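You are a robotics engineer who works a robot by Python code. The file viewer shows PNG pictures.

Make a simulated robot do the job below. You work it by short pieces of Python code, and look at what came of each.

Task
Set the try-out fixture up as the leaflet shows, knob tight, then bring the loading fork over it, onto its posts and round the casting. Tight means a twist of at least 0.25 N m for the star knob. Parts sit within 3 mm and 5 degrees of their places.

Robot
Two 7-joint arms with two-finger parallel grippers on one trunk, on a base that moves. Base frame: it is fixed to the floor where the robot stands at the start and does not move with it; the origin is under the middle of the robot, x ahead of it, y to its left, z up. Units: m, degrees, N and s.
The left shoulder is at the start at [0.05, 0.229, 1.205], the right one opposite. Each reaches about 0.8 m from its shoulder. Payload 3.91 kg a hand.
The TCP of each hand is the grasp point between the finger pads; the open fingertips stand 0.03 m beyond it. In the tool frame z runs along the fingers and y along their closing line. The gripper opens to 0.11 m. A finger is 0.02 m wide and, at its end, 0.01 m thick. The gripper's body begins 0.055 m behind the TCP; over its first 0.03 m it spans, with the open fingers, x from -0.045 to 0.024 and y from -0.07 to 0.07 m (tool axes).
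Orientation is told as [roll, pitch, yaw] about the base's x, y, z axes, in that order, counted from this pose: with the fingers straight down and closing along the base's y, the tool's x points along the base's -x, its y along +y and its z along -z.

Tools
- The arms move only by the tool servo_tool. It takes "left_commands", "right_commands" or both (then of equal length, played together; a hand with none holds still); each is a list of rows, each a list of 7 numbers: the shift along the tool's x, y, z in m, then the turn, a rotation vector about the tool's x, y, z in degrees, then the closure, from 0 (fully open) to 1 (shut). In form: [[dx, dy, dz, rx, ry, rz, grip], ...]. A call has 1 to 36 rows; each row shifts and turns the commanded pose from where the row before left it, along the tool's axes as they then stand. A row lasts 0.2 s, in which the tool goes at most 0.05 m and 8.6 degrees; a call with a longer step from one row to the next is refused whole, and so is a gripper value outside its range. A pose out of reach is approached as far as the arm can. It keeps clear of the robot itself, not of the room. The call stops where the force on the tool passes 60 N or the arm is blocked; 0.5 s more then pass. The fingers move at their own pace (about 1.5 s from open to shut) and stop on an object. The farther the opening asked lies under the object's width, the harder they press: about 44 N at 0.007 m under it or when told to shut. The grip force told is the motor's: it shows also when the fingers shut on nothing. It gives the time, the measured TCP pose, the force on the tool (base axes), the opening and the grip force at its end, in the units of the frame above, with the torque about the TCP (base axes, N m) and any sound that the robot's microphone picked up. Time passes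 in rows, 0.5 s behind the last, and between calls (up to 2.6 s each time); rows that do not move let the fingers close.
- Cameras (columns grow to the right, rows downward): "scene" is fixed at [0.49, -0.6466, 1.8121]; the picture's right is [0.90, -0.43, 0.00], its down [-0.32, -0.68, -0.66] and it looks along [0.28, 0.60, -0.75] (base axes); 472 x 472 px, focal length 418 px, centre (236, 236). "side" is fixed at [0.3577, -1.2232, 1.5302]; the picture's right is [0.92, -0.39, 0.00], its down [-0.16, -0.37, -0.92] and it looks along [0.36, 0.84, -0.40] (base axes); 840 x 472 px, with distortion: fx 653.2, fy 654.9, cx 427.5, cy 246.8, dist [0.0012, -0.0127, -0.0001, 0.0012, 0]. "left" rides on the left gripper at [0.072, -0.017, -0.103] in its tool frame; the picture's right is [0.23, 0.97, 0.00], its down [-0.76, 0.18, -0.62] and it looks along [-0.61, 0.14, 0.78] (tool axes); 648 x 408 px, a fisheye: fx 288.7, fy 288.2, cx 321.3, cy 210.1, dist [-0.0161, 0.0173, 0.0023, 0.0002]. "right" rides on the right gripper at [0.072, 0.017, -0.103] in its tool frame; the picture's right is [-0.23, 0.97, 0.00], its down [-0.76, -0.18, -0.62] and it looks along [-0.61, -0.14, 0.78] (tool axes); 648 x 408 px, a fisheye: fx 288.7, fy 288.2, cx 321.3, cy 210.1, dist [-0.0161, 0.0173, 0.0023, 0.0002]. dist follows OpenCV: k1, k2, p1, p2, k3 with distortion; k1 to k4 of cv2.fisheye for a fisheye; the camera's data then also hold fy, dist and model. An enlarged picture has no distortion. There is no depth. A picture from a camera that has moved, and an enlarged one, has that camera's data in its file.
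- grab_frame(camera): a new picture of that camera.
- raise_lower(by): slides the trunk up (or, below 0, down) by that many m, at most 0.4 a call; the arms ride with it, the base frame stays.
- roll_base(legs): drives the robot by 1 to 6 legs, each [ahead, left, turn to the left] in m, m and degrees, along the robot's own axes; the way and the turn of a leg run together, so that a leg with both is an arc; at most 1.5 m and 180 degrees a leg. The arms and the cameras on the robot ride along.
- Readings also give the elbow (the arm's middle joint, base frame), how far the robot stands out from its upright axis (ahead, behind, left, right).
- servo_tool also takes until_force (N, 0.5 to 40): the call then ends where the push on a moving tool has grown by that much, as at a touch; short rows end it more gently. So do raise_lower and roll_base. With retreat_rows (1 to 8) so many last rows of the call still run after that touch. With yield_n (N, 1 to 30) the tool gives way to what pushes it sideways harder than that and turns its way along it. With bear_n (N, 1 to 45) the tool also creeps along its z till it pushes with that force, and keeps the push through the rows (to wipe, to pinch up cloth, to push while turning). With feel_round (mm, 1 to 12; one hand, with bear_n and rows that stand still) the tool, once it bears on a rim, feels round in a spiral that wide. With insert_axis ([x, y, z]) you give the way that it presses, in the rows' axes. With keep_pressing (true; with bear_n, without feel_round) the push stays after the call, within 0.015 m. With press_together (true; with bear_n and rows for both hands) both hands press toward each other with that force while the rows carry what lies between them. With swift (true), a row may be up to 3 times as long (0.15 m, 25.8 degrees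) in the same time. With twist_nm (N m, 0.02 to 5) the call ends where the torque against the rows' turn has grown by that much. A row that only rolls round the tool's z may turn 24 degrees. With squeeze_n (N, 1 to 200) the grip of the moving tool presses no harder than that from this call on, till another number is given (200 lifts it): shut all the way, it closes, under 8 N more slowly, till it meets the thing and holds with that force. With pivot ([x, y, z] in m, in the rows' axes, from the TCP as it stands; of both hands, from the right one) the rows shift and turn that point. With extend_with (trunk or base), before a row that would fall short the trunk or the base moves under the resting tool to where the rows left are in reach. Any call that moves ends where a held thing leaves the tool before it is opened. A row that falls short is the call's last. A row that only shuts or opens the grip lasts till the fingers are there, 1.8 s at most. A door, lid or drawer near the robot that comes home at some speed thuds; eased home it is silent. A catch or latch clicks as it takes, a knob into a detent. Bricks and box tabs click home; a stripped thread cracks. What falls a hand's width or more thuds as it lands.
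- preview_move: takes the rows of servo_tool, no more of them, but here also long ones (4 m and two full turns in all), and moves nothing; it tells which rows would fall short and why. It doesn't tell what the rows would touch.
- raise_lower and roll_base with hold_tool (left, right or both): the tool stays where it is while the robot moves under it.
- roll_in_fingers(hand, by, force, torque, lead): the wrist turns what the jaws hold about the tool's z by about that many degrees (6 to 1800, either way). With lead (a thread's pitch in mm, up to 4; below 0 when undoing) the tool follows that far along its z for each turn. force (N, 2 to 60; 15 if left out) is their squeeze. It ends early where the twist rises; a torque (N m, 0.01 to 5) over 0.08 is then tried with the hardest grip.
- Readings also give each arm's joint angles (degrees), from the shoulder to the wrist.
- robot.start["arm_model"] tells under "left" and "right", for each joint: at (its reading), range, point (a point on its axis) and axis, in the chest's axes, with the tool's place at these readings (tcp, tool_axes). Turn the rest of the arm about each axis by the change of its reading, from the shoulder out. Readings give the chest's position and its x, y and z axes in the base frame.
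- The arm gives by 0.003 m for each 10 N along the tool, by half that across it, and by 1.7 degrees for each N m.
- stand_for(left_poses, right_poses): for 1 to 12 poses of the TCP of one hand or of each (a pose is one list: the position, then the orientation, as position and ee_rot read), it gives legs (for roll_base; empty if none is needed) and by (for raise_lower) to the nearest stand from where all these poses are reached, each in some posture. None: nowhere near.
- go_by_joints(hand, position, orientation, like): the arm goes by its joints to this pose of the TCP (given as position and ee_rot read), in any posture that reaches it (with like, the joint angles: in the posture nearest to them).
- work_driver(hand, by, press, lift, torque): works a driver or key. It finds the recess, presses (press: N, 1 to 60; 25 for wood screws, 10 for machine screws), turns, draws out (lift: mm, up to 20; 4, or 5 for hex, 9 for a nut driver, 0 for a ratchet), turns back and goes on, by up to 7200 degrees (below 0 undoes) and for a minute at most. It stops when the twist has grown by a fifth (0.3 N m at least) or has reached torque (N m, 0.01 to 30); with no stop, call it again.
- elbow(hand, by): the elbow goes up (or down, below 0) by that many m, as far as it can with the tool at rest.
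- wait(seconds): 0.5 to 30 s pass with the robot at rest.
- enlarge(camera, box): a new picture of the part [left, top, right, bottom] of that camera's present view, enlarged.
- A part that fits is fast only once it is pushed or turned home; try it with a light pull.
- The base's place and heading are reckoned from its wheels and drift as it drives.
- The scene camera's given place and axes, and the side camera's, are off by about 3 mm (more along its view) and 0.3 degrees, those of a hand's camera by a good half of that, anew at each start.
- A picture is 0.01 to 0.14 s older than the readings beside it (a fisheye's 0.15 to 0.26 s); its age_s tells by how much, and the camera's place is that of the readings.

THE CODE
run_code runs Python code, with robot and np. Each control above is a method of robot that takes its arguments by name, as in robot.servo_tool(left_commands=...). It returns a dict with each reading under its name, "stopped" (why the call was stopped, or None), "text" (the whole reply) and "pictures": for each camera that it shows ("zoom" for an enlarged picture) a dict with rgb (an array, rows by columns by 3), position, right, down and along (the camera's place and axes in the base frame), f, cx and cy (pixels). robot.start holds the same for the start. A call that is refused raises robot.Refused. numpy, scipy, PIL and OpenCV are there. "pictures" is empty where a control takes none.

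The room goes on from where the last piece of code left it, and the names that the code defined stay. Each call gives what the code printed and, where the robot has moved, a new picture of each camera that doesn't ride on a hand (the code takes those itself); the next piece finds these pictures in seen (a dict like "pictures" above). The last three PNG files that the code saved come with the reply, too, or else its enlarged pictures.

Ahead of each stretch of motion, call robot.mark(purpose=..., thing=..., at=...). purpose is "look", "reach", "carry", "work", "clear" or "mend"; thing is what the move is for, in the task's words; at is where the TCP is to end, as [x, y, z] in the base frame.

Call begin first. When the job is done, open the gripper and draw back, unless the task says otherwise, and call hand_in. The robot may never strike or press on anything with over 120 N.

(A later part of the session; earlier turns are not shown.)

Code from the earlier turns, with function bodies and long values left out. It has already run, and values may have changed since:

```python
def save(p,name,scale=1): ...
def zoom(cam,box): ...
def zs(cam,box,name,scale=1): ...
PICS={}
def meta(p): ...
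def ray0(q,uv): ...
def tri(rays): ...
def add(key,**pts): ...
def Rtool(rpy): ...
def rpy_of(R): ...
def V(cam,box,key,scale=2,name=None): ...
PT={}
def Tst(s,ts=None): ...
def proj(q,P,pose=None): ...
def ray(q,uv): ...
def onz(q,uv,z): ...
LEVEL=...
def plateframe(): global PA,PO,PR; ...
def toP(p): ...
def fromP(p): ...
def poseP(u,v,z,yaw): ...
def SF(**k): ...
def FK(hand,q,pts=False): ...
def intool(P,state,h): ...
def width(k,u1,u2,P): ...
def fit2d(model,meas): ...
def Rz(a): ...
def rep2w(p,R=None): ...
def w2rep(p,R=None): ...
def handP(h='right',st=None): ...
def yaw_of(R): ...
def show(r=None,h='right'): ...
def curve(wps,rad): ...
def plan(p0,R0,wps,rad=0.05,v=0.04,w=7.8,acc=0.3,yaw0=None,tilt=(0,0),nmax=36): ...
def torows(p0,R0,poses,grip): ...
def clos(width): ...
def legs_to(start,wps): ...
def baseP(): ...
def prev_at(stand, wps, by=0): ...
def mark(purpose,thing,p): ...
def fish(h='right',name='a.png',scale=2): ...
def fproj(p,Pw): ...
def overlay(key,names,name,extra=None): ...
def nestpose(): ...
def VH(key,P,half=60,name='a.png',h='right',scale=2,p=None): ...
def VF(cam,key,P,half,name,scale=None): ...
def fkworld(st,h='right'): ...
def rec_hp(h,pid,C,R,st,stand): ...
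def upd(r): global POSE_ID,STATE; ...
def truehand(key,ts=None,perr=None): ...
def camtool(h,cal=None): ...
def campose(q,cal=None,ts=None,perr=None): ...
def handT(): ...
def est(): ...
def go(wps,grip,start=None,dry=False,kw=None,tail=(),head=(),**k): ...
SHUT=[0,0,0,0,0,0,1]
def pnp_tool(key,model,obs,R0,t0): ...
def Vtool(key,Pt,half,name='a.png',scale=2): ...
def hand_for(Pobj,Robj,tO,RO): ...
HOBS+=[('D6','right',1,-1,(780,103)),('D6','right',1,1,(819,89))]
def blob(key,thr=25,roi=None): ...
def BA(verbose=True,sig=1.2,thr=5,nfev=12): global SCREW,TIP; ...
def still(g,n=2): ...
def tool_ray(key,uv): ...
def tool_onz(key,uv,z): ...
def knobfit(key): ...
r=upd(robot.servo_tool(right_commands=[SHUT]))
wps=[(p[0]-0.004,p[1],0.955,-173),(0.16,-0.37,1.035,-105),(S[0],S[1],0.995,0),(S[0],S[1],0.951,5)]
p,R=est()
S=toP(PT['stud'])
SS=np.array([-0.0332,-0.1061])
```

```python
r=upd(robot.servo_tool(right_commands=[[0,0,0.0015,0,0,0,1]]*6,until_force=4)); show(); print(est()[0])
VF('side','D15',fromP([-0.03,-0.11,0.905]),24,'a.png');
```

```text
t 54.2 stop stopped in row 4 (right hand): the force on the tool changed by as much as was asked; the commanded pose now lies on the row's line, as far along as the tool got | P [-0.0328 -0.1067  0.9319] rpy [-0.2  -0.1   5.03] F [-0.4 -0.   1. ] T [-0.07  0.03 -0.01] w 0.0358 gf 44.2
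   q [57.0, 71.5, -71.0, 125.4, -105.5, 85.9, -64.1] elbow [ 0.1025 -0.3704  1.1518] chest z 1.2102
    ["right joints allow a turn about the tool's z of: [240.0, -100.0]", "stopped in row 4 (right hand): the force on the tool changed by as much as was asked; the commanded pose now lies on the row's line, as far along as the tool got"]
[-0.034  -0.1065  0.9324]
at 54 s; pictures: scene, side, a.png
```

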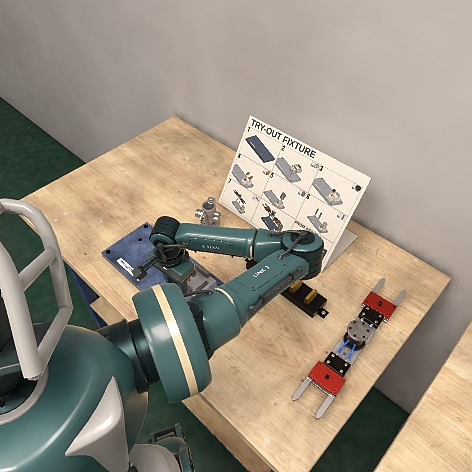

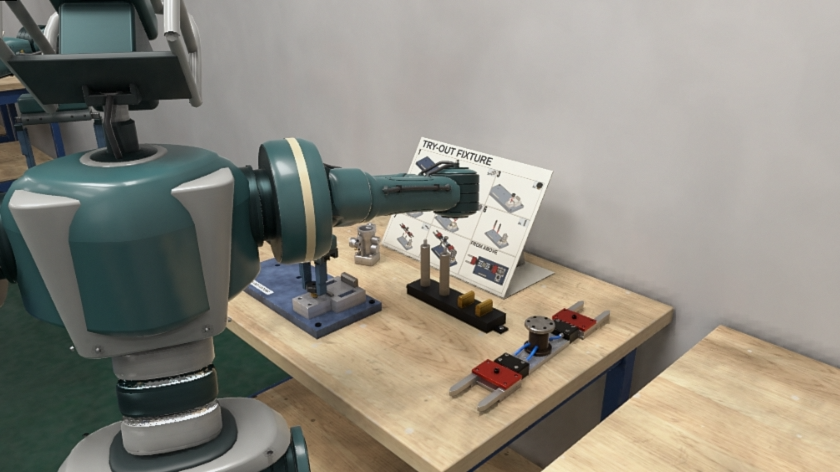

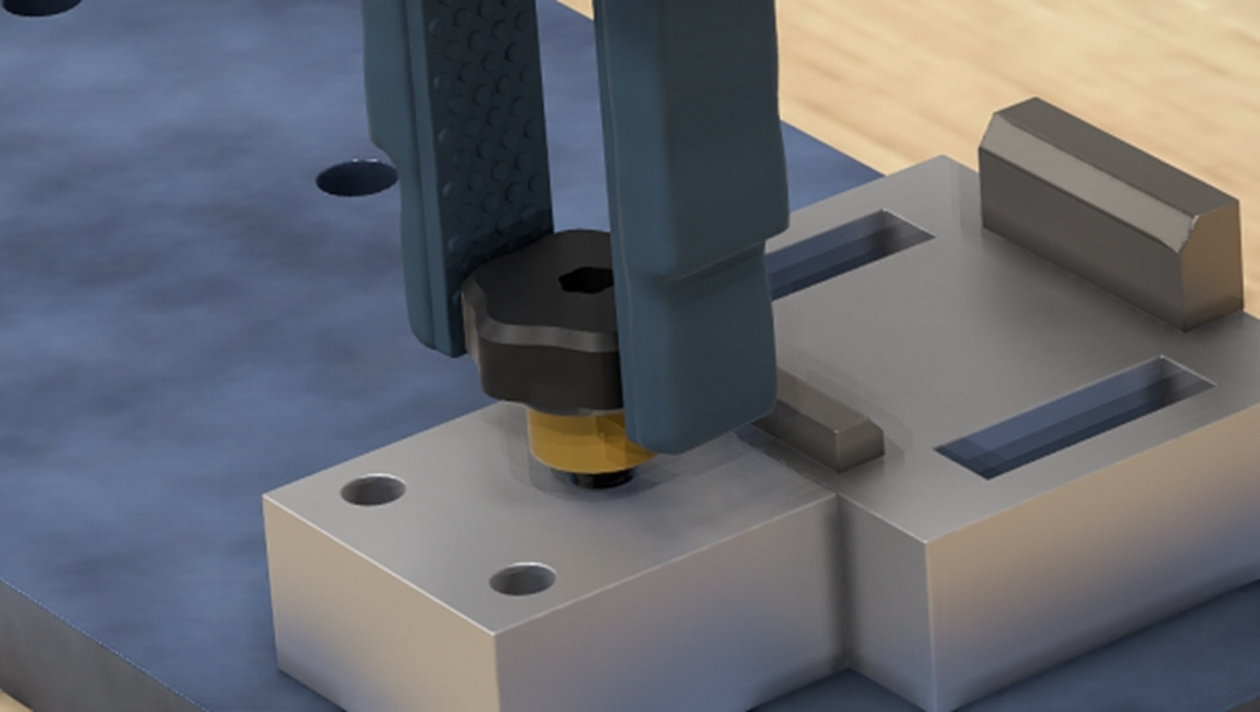

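```python
mark('work','star knob',(SS[0],SS[1],0.927))
rows=[[0,0,0,0,0,a,1] for a in [10,20]+[24]*7+[12]]
r=upd(robot.servo_tool(right_commands=rows,bear_n=4,twist_nm=0.2)); show(); print(est()[0])
VF('side','D16',fromP([-0.03,-0.11,0.905]),24,'a.png');
```

```text
t 56.9 stop None | P [-0.0319 -0.106   0.9325] rpy [ -0.     0.2  155.03] F [ 1.  -3.4  2.8] T [0.01 0.03 0.02] w 0.0358 gf 43.6
   q [44.0, 69.5, -56.2, 125.4, -108.1, 90.3, 144.3] elbow [ 0.0967 -0.3773  1.127 ] chest z 1.2103
    ["right joints allow a turn about the tool's z of: [30.0, -310.0]"]
[-0.0322 -0.1062  0.9327]
at 57 s; pictures: scene, side, a.png
```

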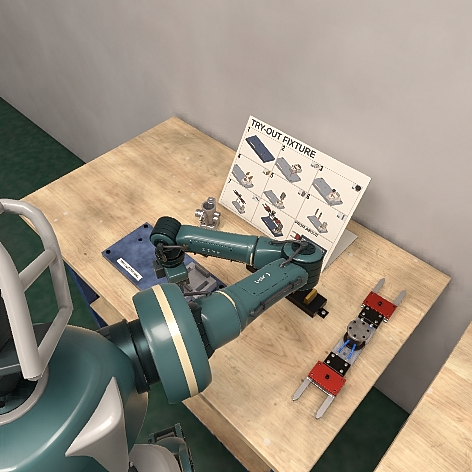

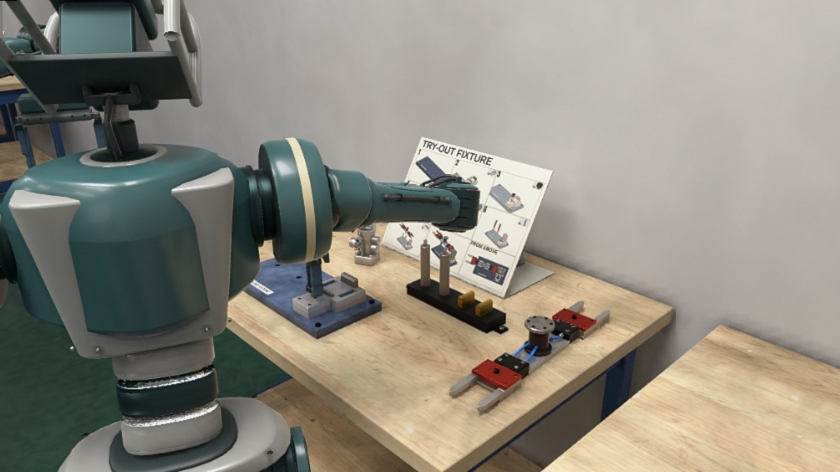

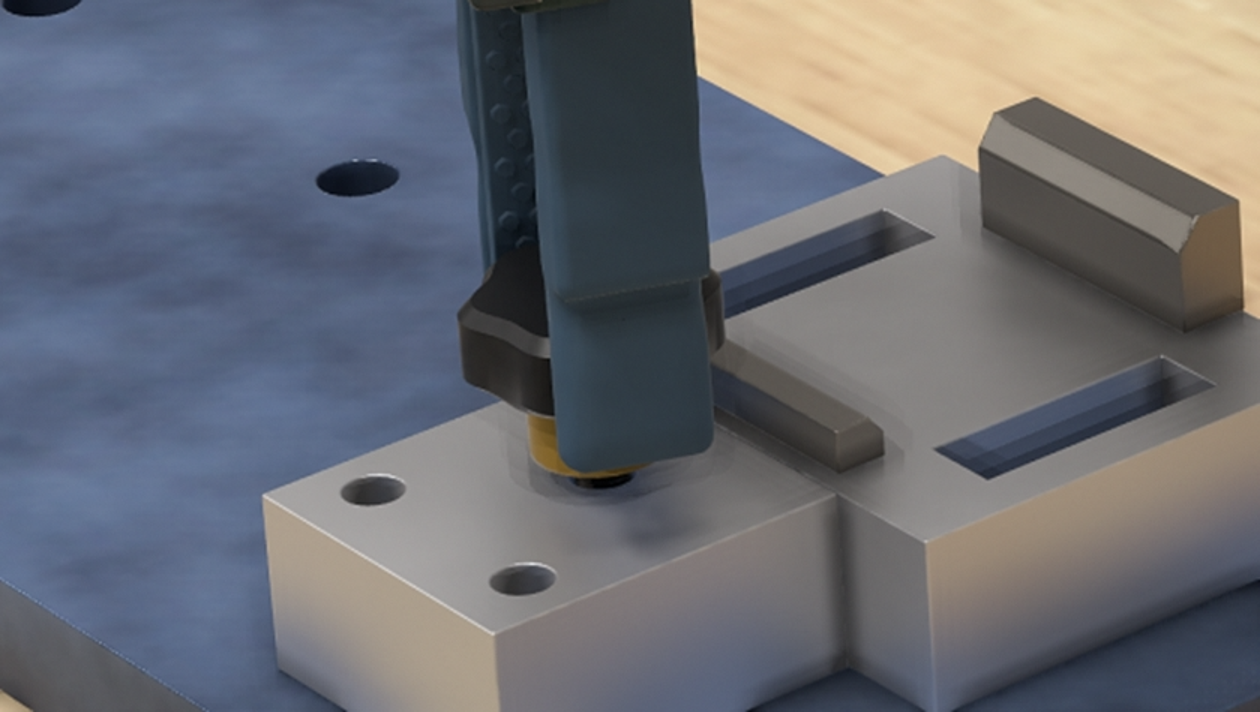

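```python
r=upd(robot.roll_in_fingers(hand='right',by=1800,force=15,torque=0.45,lead=1.25)); show(); print(est()[0]); print(r['text'])
VF('side','D17',fromP([-0.03,-0.11,0.905]),24,'a.png');
```

```text
t 118.2 stop None | P [-0.0327 -0.1062  0.9274] rpy [  0.2    0.   143.63] F [-0.7  0.2 -0.5] T [-0.01 -0.01 -0.01] w 0.055 gf 0.0
   q [25.3, 61.4, -33.9, 125.0, -114.4, 100.2, 151.6] elbow [ 0.0739 -0.3817  1.0737] chest z 1.2101
    ['fingers rolled: 910.0', 'strokes: 6']
[-0.033  -0.1061  0.9281]
time: 118.2
left_position: [0.2004, 0.147, 1.2076]
left_ee_rot: [0.0, -0.2, 89.1]
left_wrist_force: [0.3, -0.4, -0.5]
left_mean force: [-0.21, -0.13, 0.05]
left_torque: [-0.03, 0.02, -0.01]
left_gripper_width: 0.1099
left_grasp_force: 0.1
left_joint angles: [115.7, 27.0, -94.1, 80.0, -68.7, 101.3, -125.6]
left_elbow: [-0.0263, -0.0338, 1.3314]
right_position: [0.6149, -0.0064, 0.9274]
right_ee_rot: [0.2, 0.0, 164.7]
right_wrist_force: [-0.7, -0.1, -0.5]
right_mean force: [-0.15, 0.27, -0.04]
right_torque: [-0.01, -0.01, -0.01]
right_gripper_width: 0.055
right_grasp_force: 0.0
right_joint angles: [25.3, 61.4, -33.9, 125.0, -114.4, 100.2, 151.6]
right_elbow: [0.8134, -0.2252, 1.0737]
trunk travel left (down, up): [-0.429, 0.074]
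robot x, y, heading: [0.3171, -0.3489, 88.9]
stands out: [0.541, 0.295, 0.416, 0.569]
chest position: [0.3175, -0.3486, 1.2101]
chest axes: [[0.0161, 0.9999, 0.0], [-0.9999, 0.0161, 0.0], [0.0, 0.0, 1.0]]
fingers rolled: 910.0
strokes: 6
at 118 s; pictures: scene, side, a.png
```

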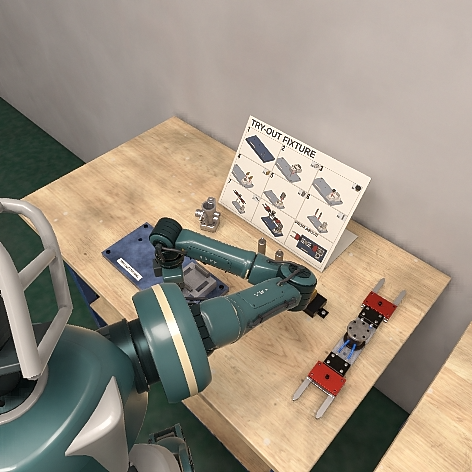

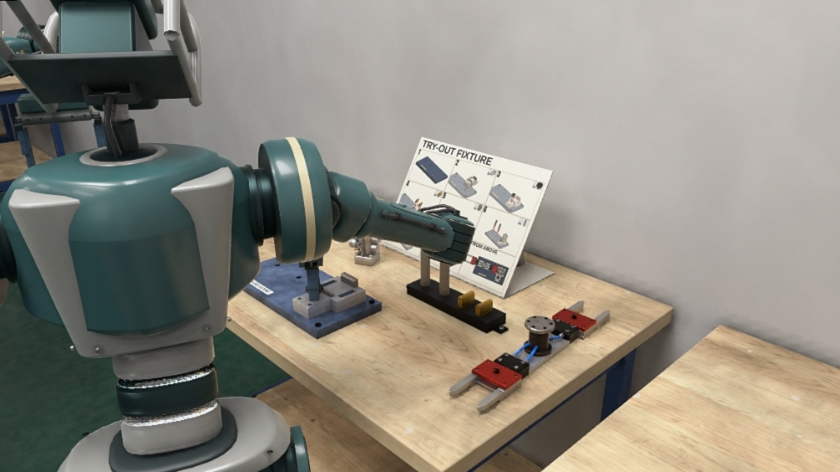

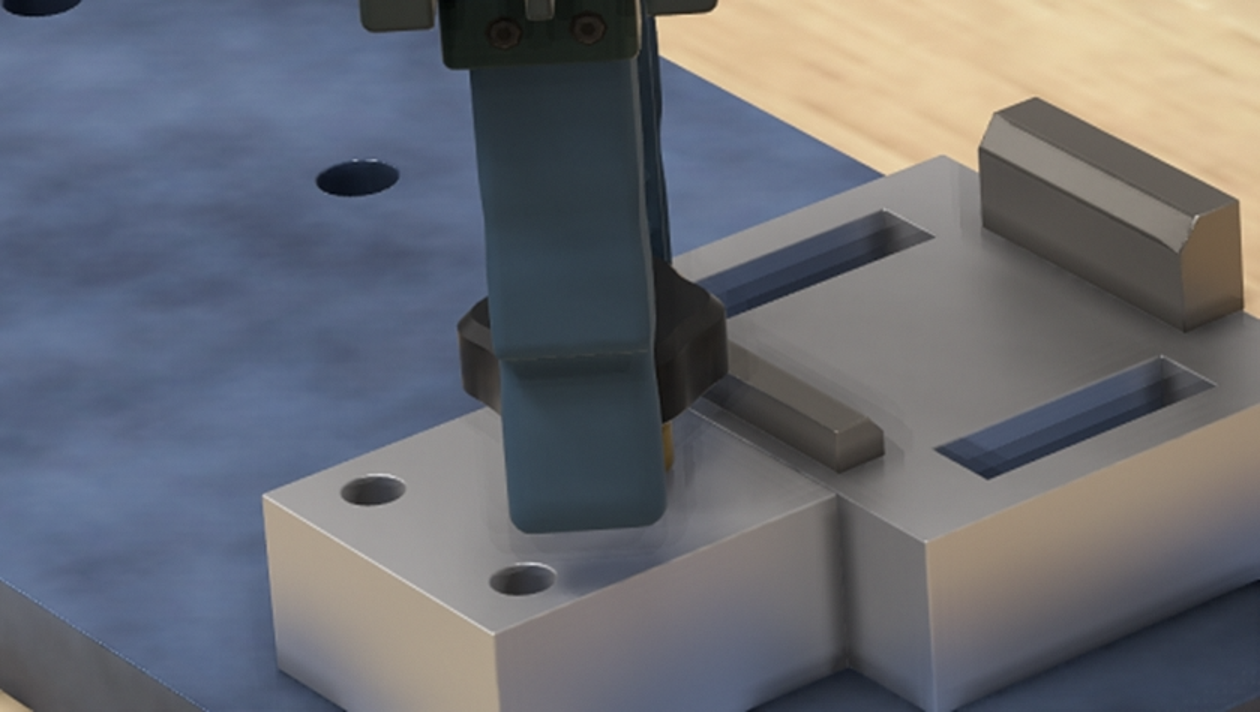

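```python
Vtool('R17',[0,0,0.016],70,'a.png'); Vtool('R17w',[0.0,0,0.045],160,'b.png')
VF('scene','S17',fromP([-0.03,-0.11,0.905]),24,'c.png');
```

```text
at 118 s; pictures: a.png, b.png, c.png
```

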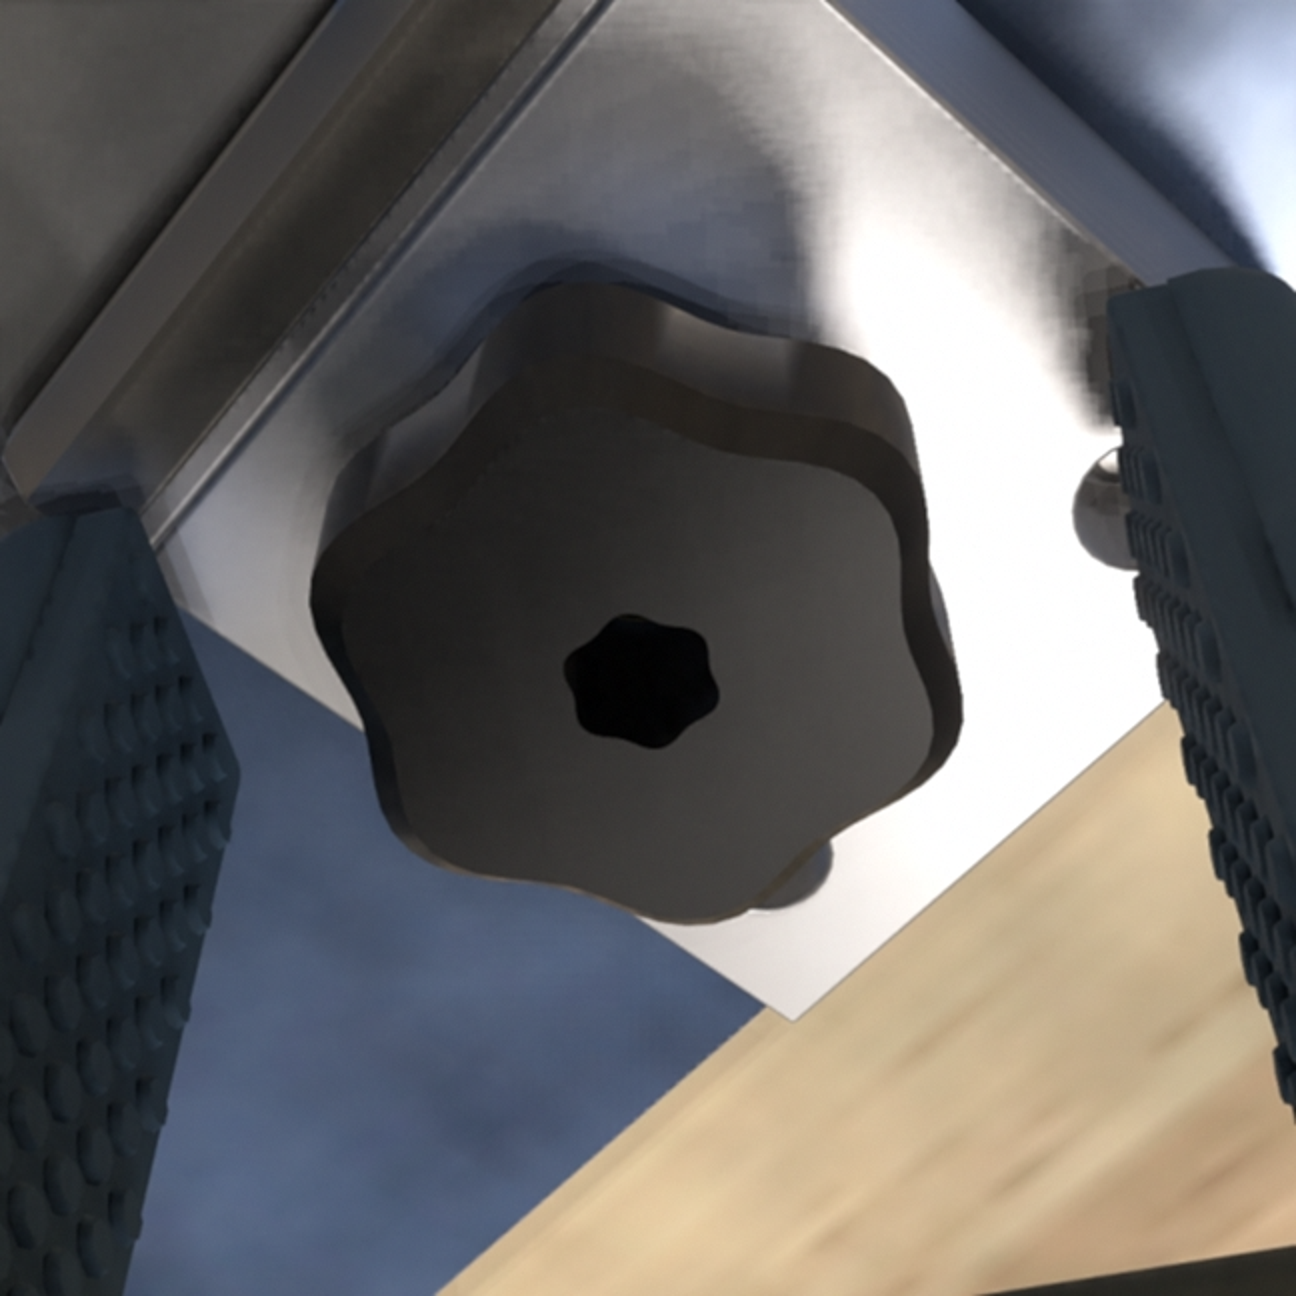

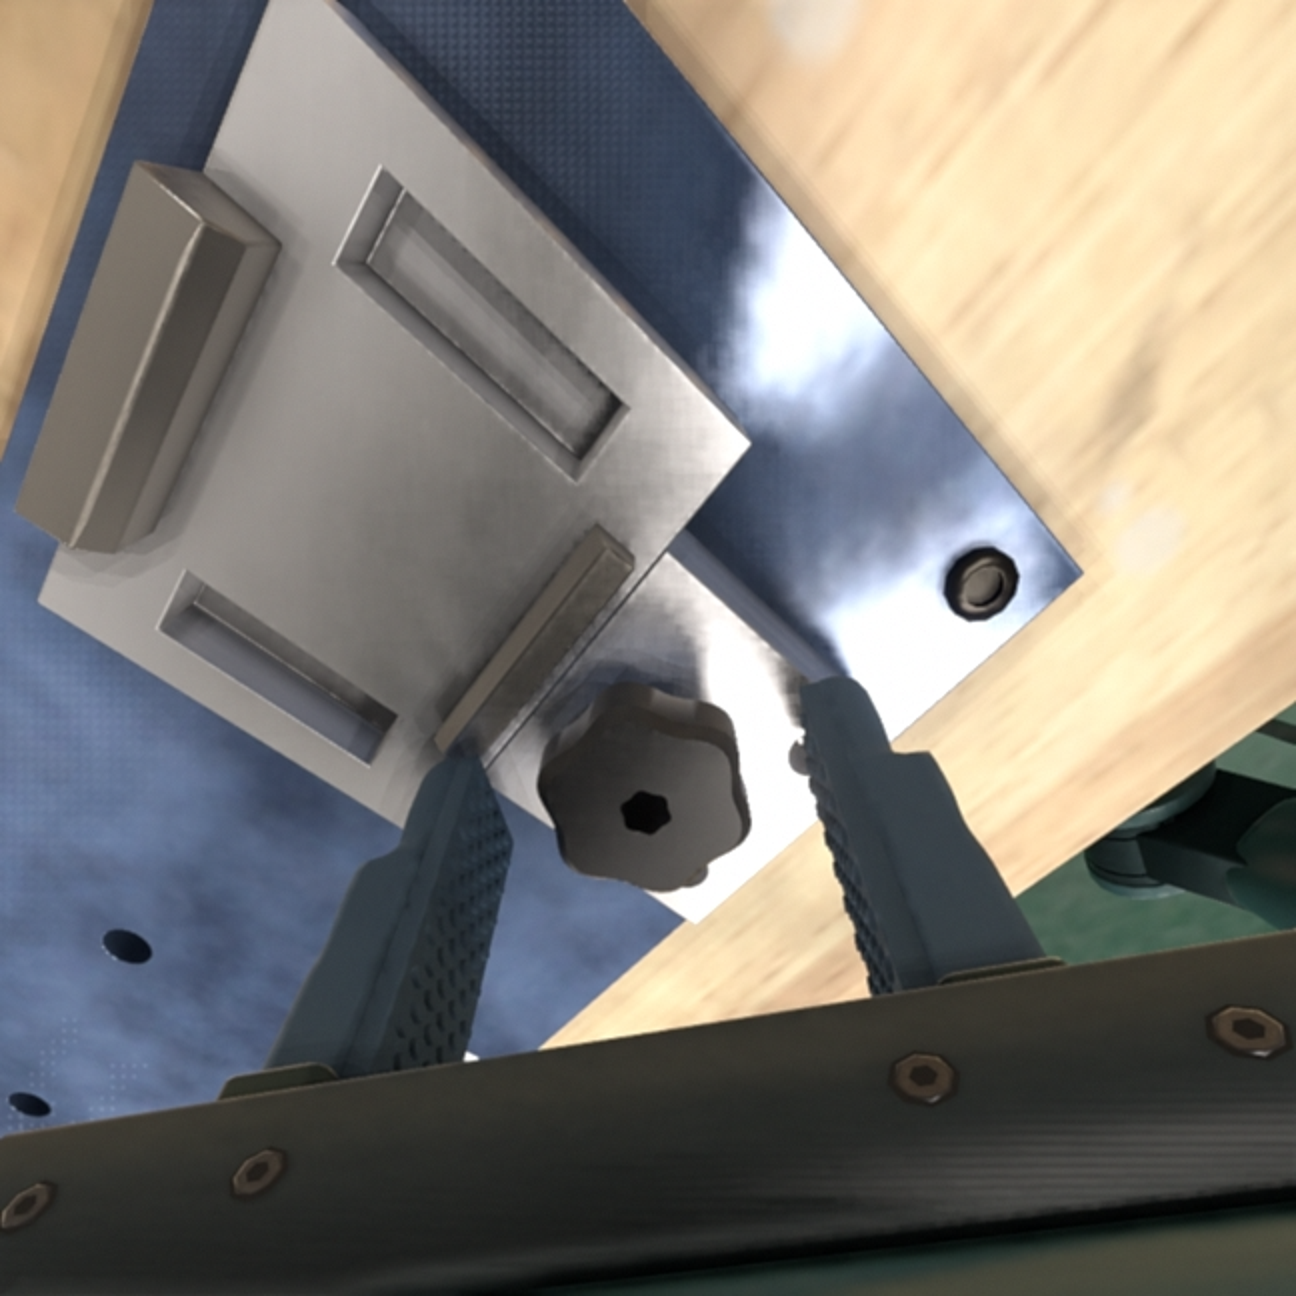

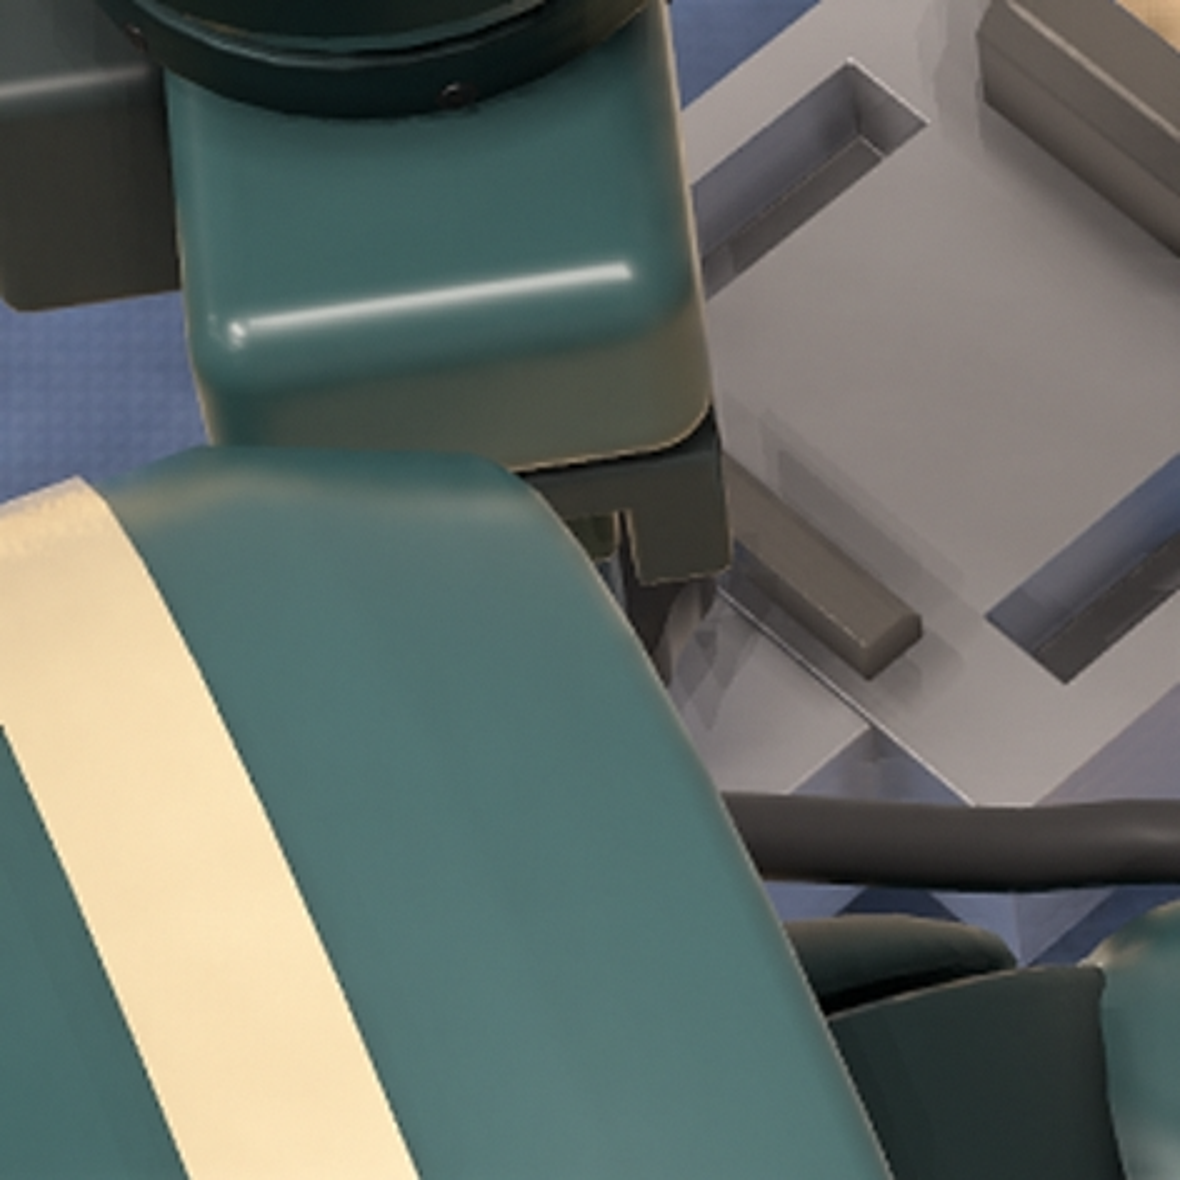

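```python
add('R17w',NA=(38,600),ND=(752,444),S1a=(157,630),S1b=(186,569),S1c=(398,716),S1d=(372,767),S2a=(331,265),S2b=(382,164),S2c=(630,408),S2d=(577,483),NE=(695,924),pFR=(1084,573),h2=(127,946.5),h1=(29.5,1104))
add('S17',S1a=(851,59),S1b=(929,122),S2d=(984,618),S2c=(1067,685)); PICS['S17']['sig']=2.5; PICS['R17w']['sig']=1.3
HOBS+=[('D17','right',1,-1,(504,33)),('D17','right',1,1,(588,29))]
BA()
def onaxis(key,uv,xy):
    C,d=ray(key,uv); A=fromP([xy[0],xy[1],0]); t=((A-C)[:2]@d[:2])/(d[:2]@d[:2]); return toP(C+d*t)
p,R=est(); print(p,rpy_of(R)); print('knob top',onaxis('R17w',(646,812),SS),onaxis('R17',(641.5,681.5),SS),'nest',PT['NA'][2],'knob h',PT['knob'][2]-np.mean([PT[n][2] for n in LEVEL[1]]))
print('floor',onaxis('R17w',(368,263),toP(PT['S2a'])),onaxis('R17w',(202,585),toP(PT['S1b'])),onaxis('S17',(859,135),toP(PT['S1a'])))
for n in LEVEL[-1]+['stud']: print(n,toP(PT[n]))
```

```text
cost 127.6 rms 0.81 tip [0.0095 0.0009 0.0306] TS [ 0.0025 -0.0166 -0.0007] right [ 0.  -0.8  2.7] [-0.04 -0.08  0.18]
('right', 10) true-cam [-0.82  0.76 -0.77] [ 0.018 -0.02  -0.01 ] true-tcp [ 0.01 -0.16  0.07]
('right', 13) true-cam [ 1.13  1.02 -0.12] [-0.106 -0.083  0.103] true-tcp [ 0.37 -0.82  0.  ]
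('right', 17) true-cam [-0.22  0.17 -0.8 ] [ 0.032  0.052 -0.046] true-tcp [-0.88 -0.01  0.56]
[]
[-0.0337 -0.1056  0.928 ] [  0.0425   0.1164 143.6454]
knob top [-0.0332 -0.1061  0.9125] [-0.0331 -0.106   0.9127] nest 0.8865254010365547 knob h 0.024677917909640024
floor [ 0.0454 -0.1322  0.8688] [ 0.0422 -0.0787  0.886 ] [ 0.0448 -0.0664  0.8724]
NA [ 0.0622 -0.0581  0.8865]
NB [ 0.0623 -0.1538  0.8867]
NC [-0.0132 -0.0583  0.8866]
ND [-0.013  -0.1541  0.8867]
NE [-0.0712 -0.0786  0.8866]
NF [-0.071  -0.134   0.8865]
Nh1 [-0.0595 -0.0883  0.8867]
Nh2 [-0.0594 -0.1243  0.8867]
S1a [ 0.0451 -0.0666  0.8866]
S1b [ 0.0451 -0.0797  0.8866]
S1c [ 0.0044 -0.0801  0.8869]
S1d [ 0.0037 -0.0669  0.8867]
S2a [ 0.0454 -0.1323  0.8868]
S2b [ 0.0454 -0.1456  0.8866]
S2c [ 0.004  -0.1456  0.8868]
S2d [ 0.0039 -0.1326  0.8866]
stud [-0.033  -0.1059  0.9007]
at 118 s; pictures: none, as the robot has not moved
```

```python
mark('work','star knob',(SS[0],SS[1],0.927))
def back(deg):
    n=int(np.ceil((deg-60)/24)); mid=(deg-60)/n
    a=[10,20]+[mid]*n+[20,10]
    return [[0,0,0,0,0,-x,clos(0.055 if i<len(a)-2 else 0.045)] for i,x in enumerate(a)]+[[0,0,0,0,0,0,clos(0.045)],SHUT]
r=upd(robot.servo_tool(right_commands=back(300))); show()
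rows=[[0,0,0,0,0,a,1] for a in [10,20]+[22]*6+[16,16,14,12,10,10]]; print(sum(x[5] for x in rows))
r=upd(robot.servo_tool(right_commands=rows,twist_nm=0.15)); show(); print(est()[0])
VF('side','D19',fromP([-0.03,-0.11,0.905]),24,'a.png');
```

```text
t 121.9 stop None | P [-0.0324 -0.1059  0.9274] rpy [-0.1  -0.2  83.62] F [ 1.7  0.3 -0.6] T [-0.   -0.06 -0.01] w 0.0357 gf 44.1
   q [44.2, 69.4, -57.4, 125.1, -108.6, 89.4, -144.3] elbow [ 0.0967 -0.3756  1.1268] chest z 1.2101
    ["right joints allow a turn about the tool's z of: [330.0, -30.0]"]
240
t 125.5 stop None | P [-0.0337 -0.1053  0.9265] rpy [  -0.1    -0.1  -156.28] F [-0.5 -0.  -2.3] T [ 0.05 -0.05 -0.01] w 0.0357 gf 44.2
   q [30.3, 64.9, -40.5, 125.2, -111.8, 96.1, 93.0] elbow [ 0.0853 -0.3828  1.0886] chest z 1.2077
    ["right joints allow a turn about the tool's z of: [90.0, -270.0]"]
[-0.0338 -0.1056  0.9274]
at 126 s; pictures: scene, side, a.png
```

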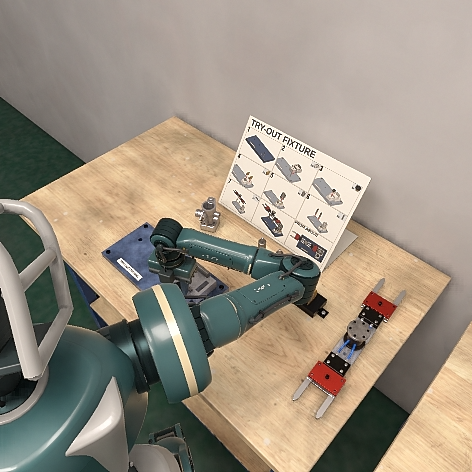

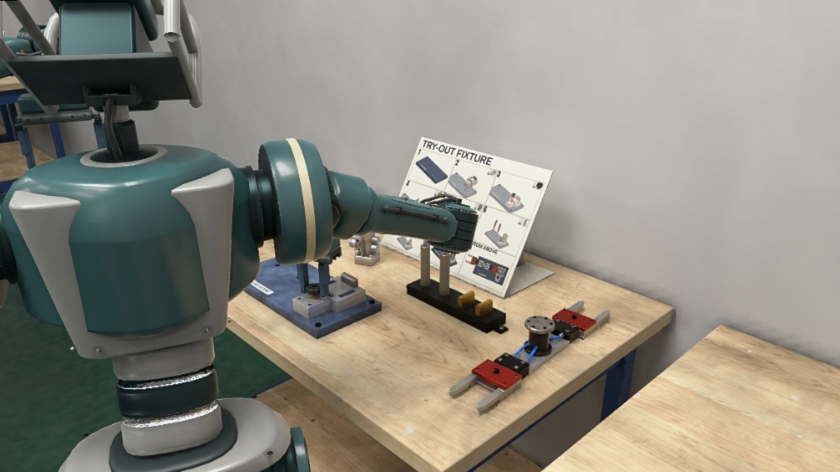

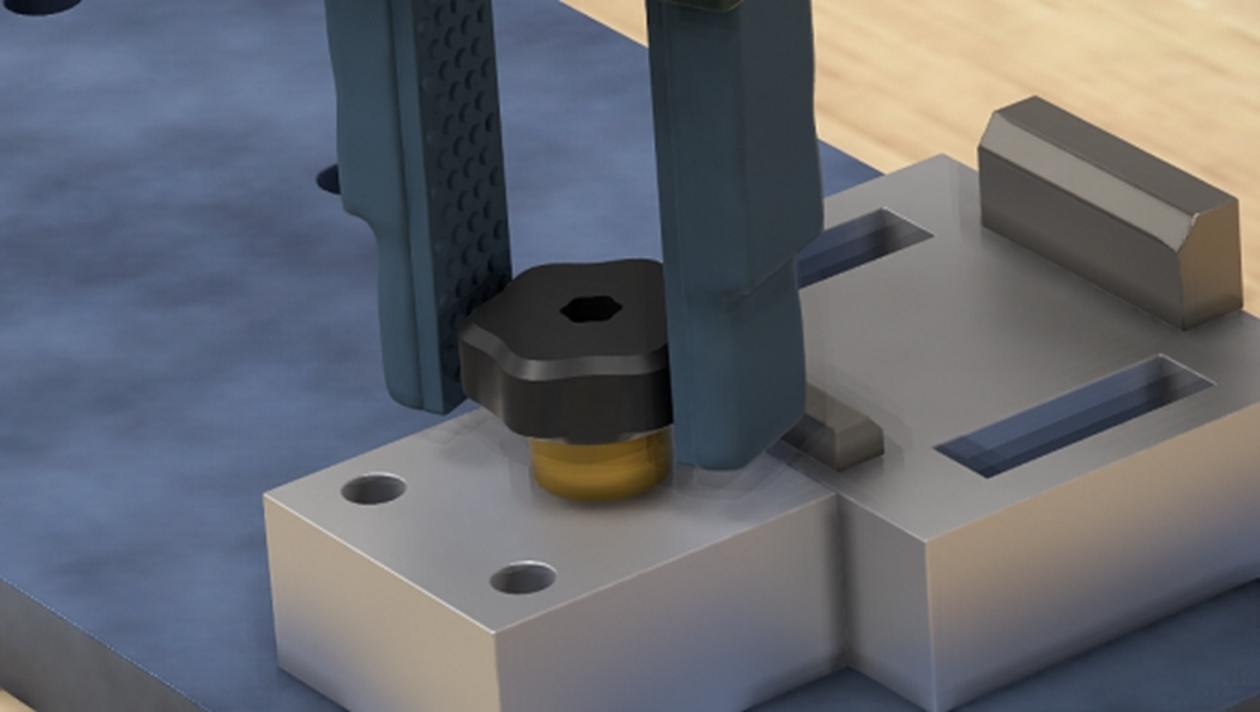

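```python
r=upd(robot.roll_in_fingers(hand='right',by=540,force=15,torque=0.45,lead=1.25)); show(); print(est()[0]); print(r['text'].split('chest axes')[1])
VF('side','D20',fromP([-0.03,-0.11,0.905]),24,'a.png');
```

```text
t 151.3 stop the twist at the wrist rose to the torque asked for | P [-0.0337 -0.106   0.9261] rpy [  -0.1    -0.2  -103.08] F [-0.3  0.  -0.4] T [ 0.02 -0.03 -0.03] w 0.055 gf 0.2
   q [33.4, 66.2, -44.4, 124.9, -110.7, 94.4, 40.3] elbow [ 0.0901 -0.3815  1.1012] chest z 1.2077
    ['fingers rolled: 128.0', 'strokes: 3', 'stopped: the twist at the wrist rose to the torque asked for']
[-0.0337 -0.1058  0.9265]
: [[0.0161, 0.9999, 0.0], [-0.9999, 0.0161, 0.0], [0.0, 0.0, 1.0]]
fingers rolled: 128.0
strokes: 3
stopped: the twist at the wrist rose to the torque asked for
at 151 s; pictures: scene, side, a.png
```

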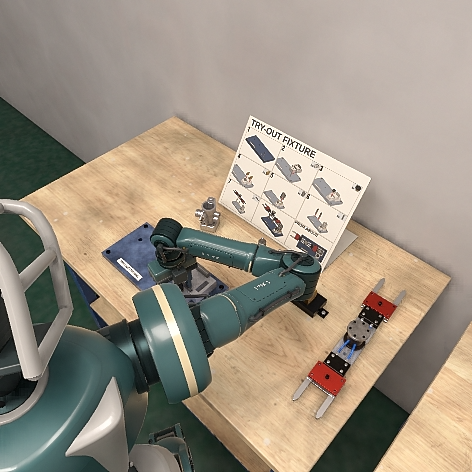

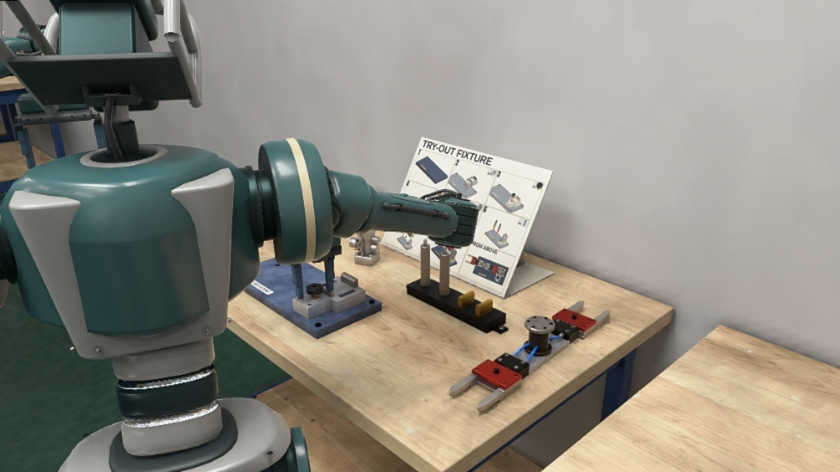

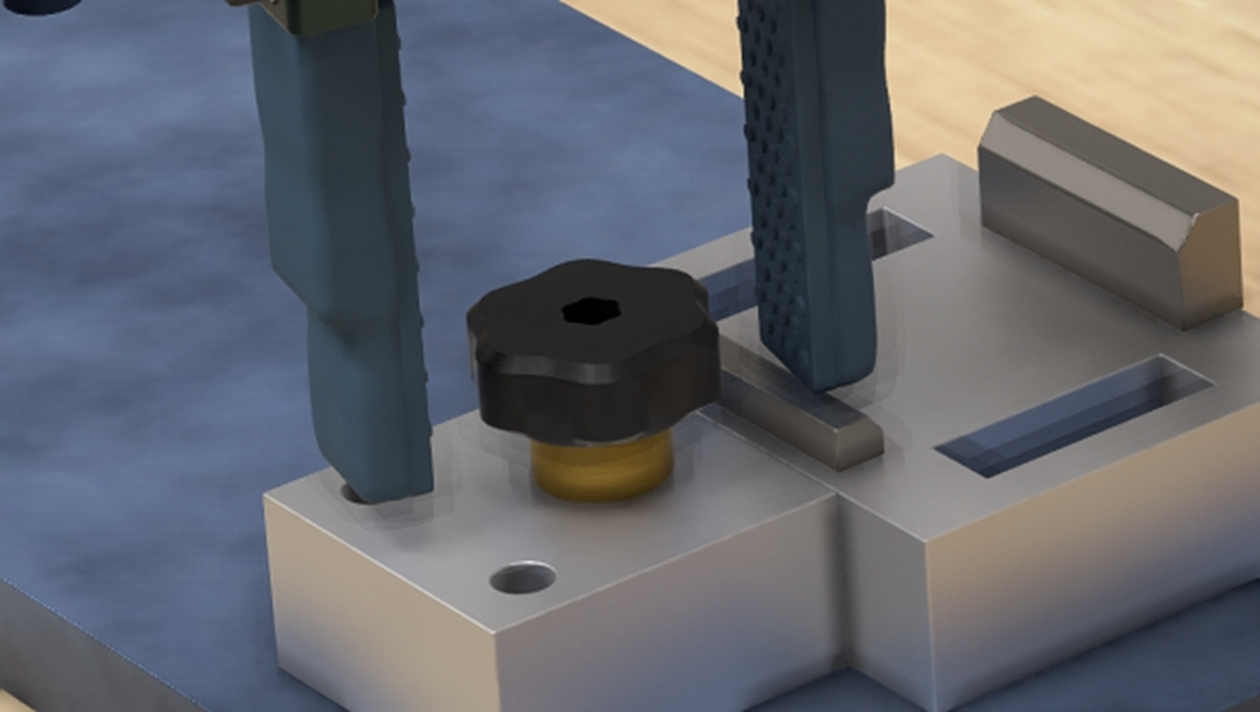

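```python
def boxpts(lo,hi,n=5):
    g=np.stack(np.meshgrid(*[np.linspace(a,b,n) for a,b in zip(lo,hi)],indexing='ij'),-1).reshape(-1,3); return g
def handpts(w):
    P=[boxpts([-.01,s*w/2,-.054],[.01,s*(w/2+.014),.005]) for s in(1,-1)]+[boxpts([-.01,s*w/2,.005],[.01,s*(w/2+.0105),.031]) for s in(1,-1)]
    P+=[boxpts([-.024,-.057,-.097],[.024,.057,-.054],8),boxpts([-.045,-.016,-.095],[-.024,.016,-.057]),boxpts([.062,0,-.135],[.105,.04,-.094]),boxpts([-.04,-.04,-.23],[.04,.04,-.097])]
    return np.vstack(P)
def sd_box(P,lo,hi):
    d=np.maximum(np.array(lo)-P,P-np.array(hi)); return np.linalg.norm(np.maximum(d,0),axis=1)+np.minimum(d.max(1),0)
def sd_cyl(P,c,r,z0,z1):
    d=np.c_[np.linalg.norm(P[:,:2]-np.array(c),axis=1)-r,np.maximum(z0-P[:,2],P[:,2]-z1)]; return np.linalg.norm(np.maximum(d,0),axis=1)+np.minimum(d.max(1),0)
def sd_leaf(P):
    a=np.array([0.314,0.839]); b=np.array([0.464,1.104]); X=P[:,[0,2]]; t=np.clip((X-a)@(b-a)/((b-a)@(b-a)),0,1)
    return np.hypot(np.linalg.norm(X-a-t[:,None]*(b-a),axis=1),np.maximum(0,np.maximum(-0.33-P[:,1],P[:,1]-0.092)))
def post(c,z): return lambda P: np.minimum(sd_cyl(P,c,.011,z,z+.097),sd_cyl(P,c,.004,z,z+.112))
OB=dict(leaf=sd_leaf,table=lambda P:P[:,2]-0.8395,post1=post((0.2052,-0.1897),0.862),post2=post((0.205,-0.25),0.862),
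 rack=lambda P:sd_box(P,[.175,-.401,.83],[.235,-.16,.8625]),jaw1=lambda P:sd_box(P,[.185,-.3215,.86],[.225,-.3095,.887]),jaw2=lambda P:sd_box(P,[.185,-.3717,.86],[.225,-.3597,.887]),
 cast=lambda P:sd_cyl(P,(0.2215,0.036),.047,.83,.93),fork=lambda P:np.minimum(sd_box(P,[-.035,-.565,.83],[.41,-.467,.868]),sd_cyl(P,(.187,-.5175),.029,.83,.911)),
 plate=lambda P:sd_box(P,[-.085,-.18,.83],[.085,.18,.8585]),nest=lambda P:sd_box(P,[-.071,-.154,.85],[.0625,-.058,.8867]),
 tall=lambda P:sd_box(P,[.052,-.1297,.88],[.0625,-.0824,.9045]),low=lambda P:sd_box(P,[-.0103,-.1297,.88],[-.002,-.0824,.8925]),knob=lambda P:sd_cyl(P,SS,.0195,.886,.9115))
def clear(wps,w,held=None,start=None,skip=(),**k):
    p0,R0=start or est(); k=dict(k); k['v']=0.008; k['w']=2.5; poses=plan(p0,R0,wps,**k); H=handpts(w); out={}
    for nm,pts in(('hand',H),('held',held)):
        if pts is None: continue
        for o,f in OB.items():
            if o in skip: continue
            d=[f(pts@R.T+p).min() for p,R in poses]; i=int(np.argmin(d))
            if d[i]<0.035: out[nm+':'+o]=(round(d[i]*1000,1),round(i/len(d),2))
    print({k:tuple(map(float,v)) for k,v in out.items()})
def jawpose(j):
    P=np.array([toP(PT[j+c]) for c in 'efg']); c=np.array([(P[1,0]+P[0,0])/4+P[2,0]/2,(P[0,1]+P[1,1])/2,np.mean([PT[j+c][2] for c in 'abcd'])]); return c
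J1,J2=jawpose('j1'),jawpose('j2'); print(J1,J2,PT['rFL'][2],PT['rFR'][2],toP(PT['po2']),toP(PT['ps2']))
p,R=est()
wps=[(p[0],p[1],0.98,-102),(0.09,-0.315,0.99,-92),(J1[0],J1[1]+0.0035,0.975,-90),(J1[0],J1[1]+0.0035,0.94,-90)]
clear(wps+[(J1[0],J1[1]+0.0035,0.905,-90)],0.055,rad=0.045); go(wps,0.5,dry=True,rad=0.045);
```

```text
[ 0.2044 -0.3153  0.887 ] [ 0.2042 -0.3656  0.8873] 0.8626600732355918 0.8638334602121017 [ 0.2049 -0.2497  0.973 ] [ 0.2043 -0.2505  0.9584]
{'hand:table': (34.5, 0.98), 'hand:post1': (28.3, 0.98), 'hand:post2': (25.0, 0.98), 'hand:rack': (11.5, 0.98), 'hand:jaw1': (6.9, 0.93), 'hand:nest': (10.2, 0.0), 'hand:low': (4.4, 0.0), 'hand:knob': (7.4, 0.0)}
14 rows; every row is in reach
at 151 s; pictures: scene, side
```

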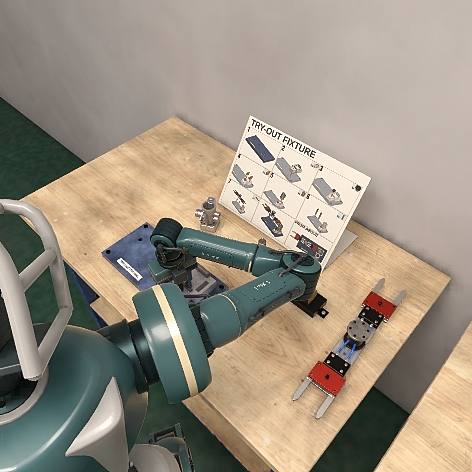

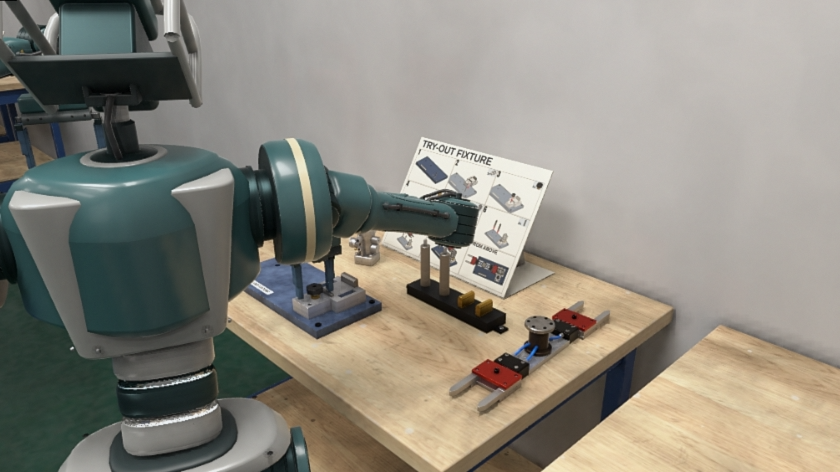

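```python
mark('reach','first brass jaw of the fixture',(J1[0],J1[1]+0.0035,0.9055))
go(wps,0.5,rad=0.04,v=0.036,tail=still(0.5))
VH('R21',fromP([0.2045,-0.335,0.88]),95)
VF('side','D21',fromP([0.2045,-0.33,0.91]),45,'b.png');
```

```text
t 154.8 stop None | P [ 0.2055 -0.3104  0.9383] rpy [ -0.1    0.3  -89.78] F [-0.2 -0.  -0.2] T [ 0.    0.   -0.02] w 0.055 gf 0.0
   q [32.6, 111.8, -67.5, 101.2, -75.3, 55.2, -33.4] elbow [ 0.0527 -0.511   1.2937] chest z 1.2079
    ["right joints allow a turn about the tool's z of: [280.0, -140.0]"]
   est [ 0.2052 -0.3101  0.9387] [ -0.06   0.27 -89.7 ] aim [  0.2044  -0.3118   0.94   -90.    ]
at 155 s; pictures: scene, side, a.png, b.png
```

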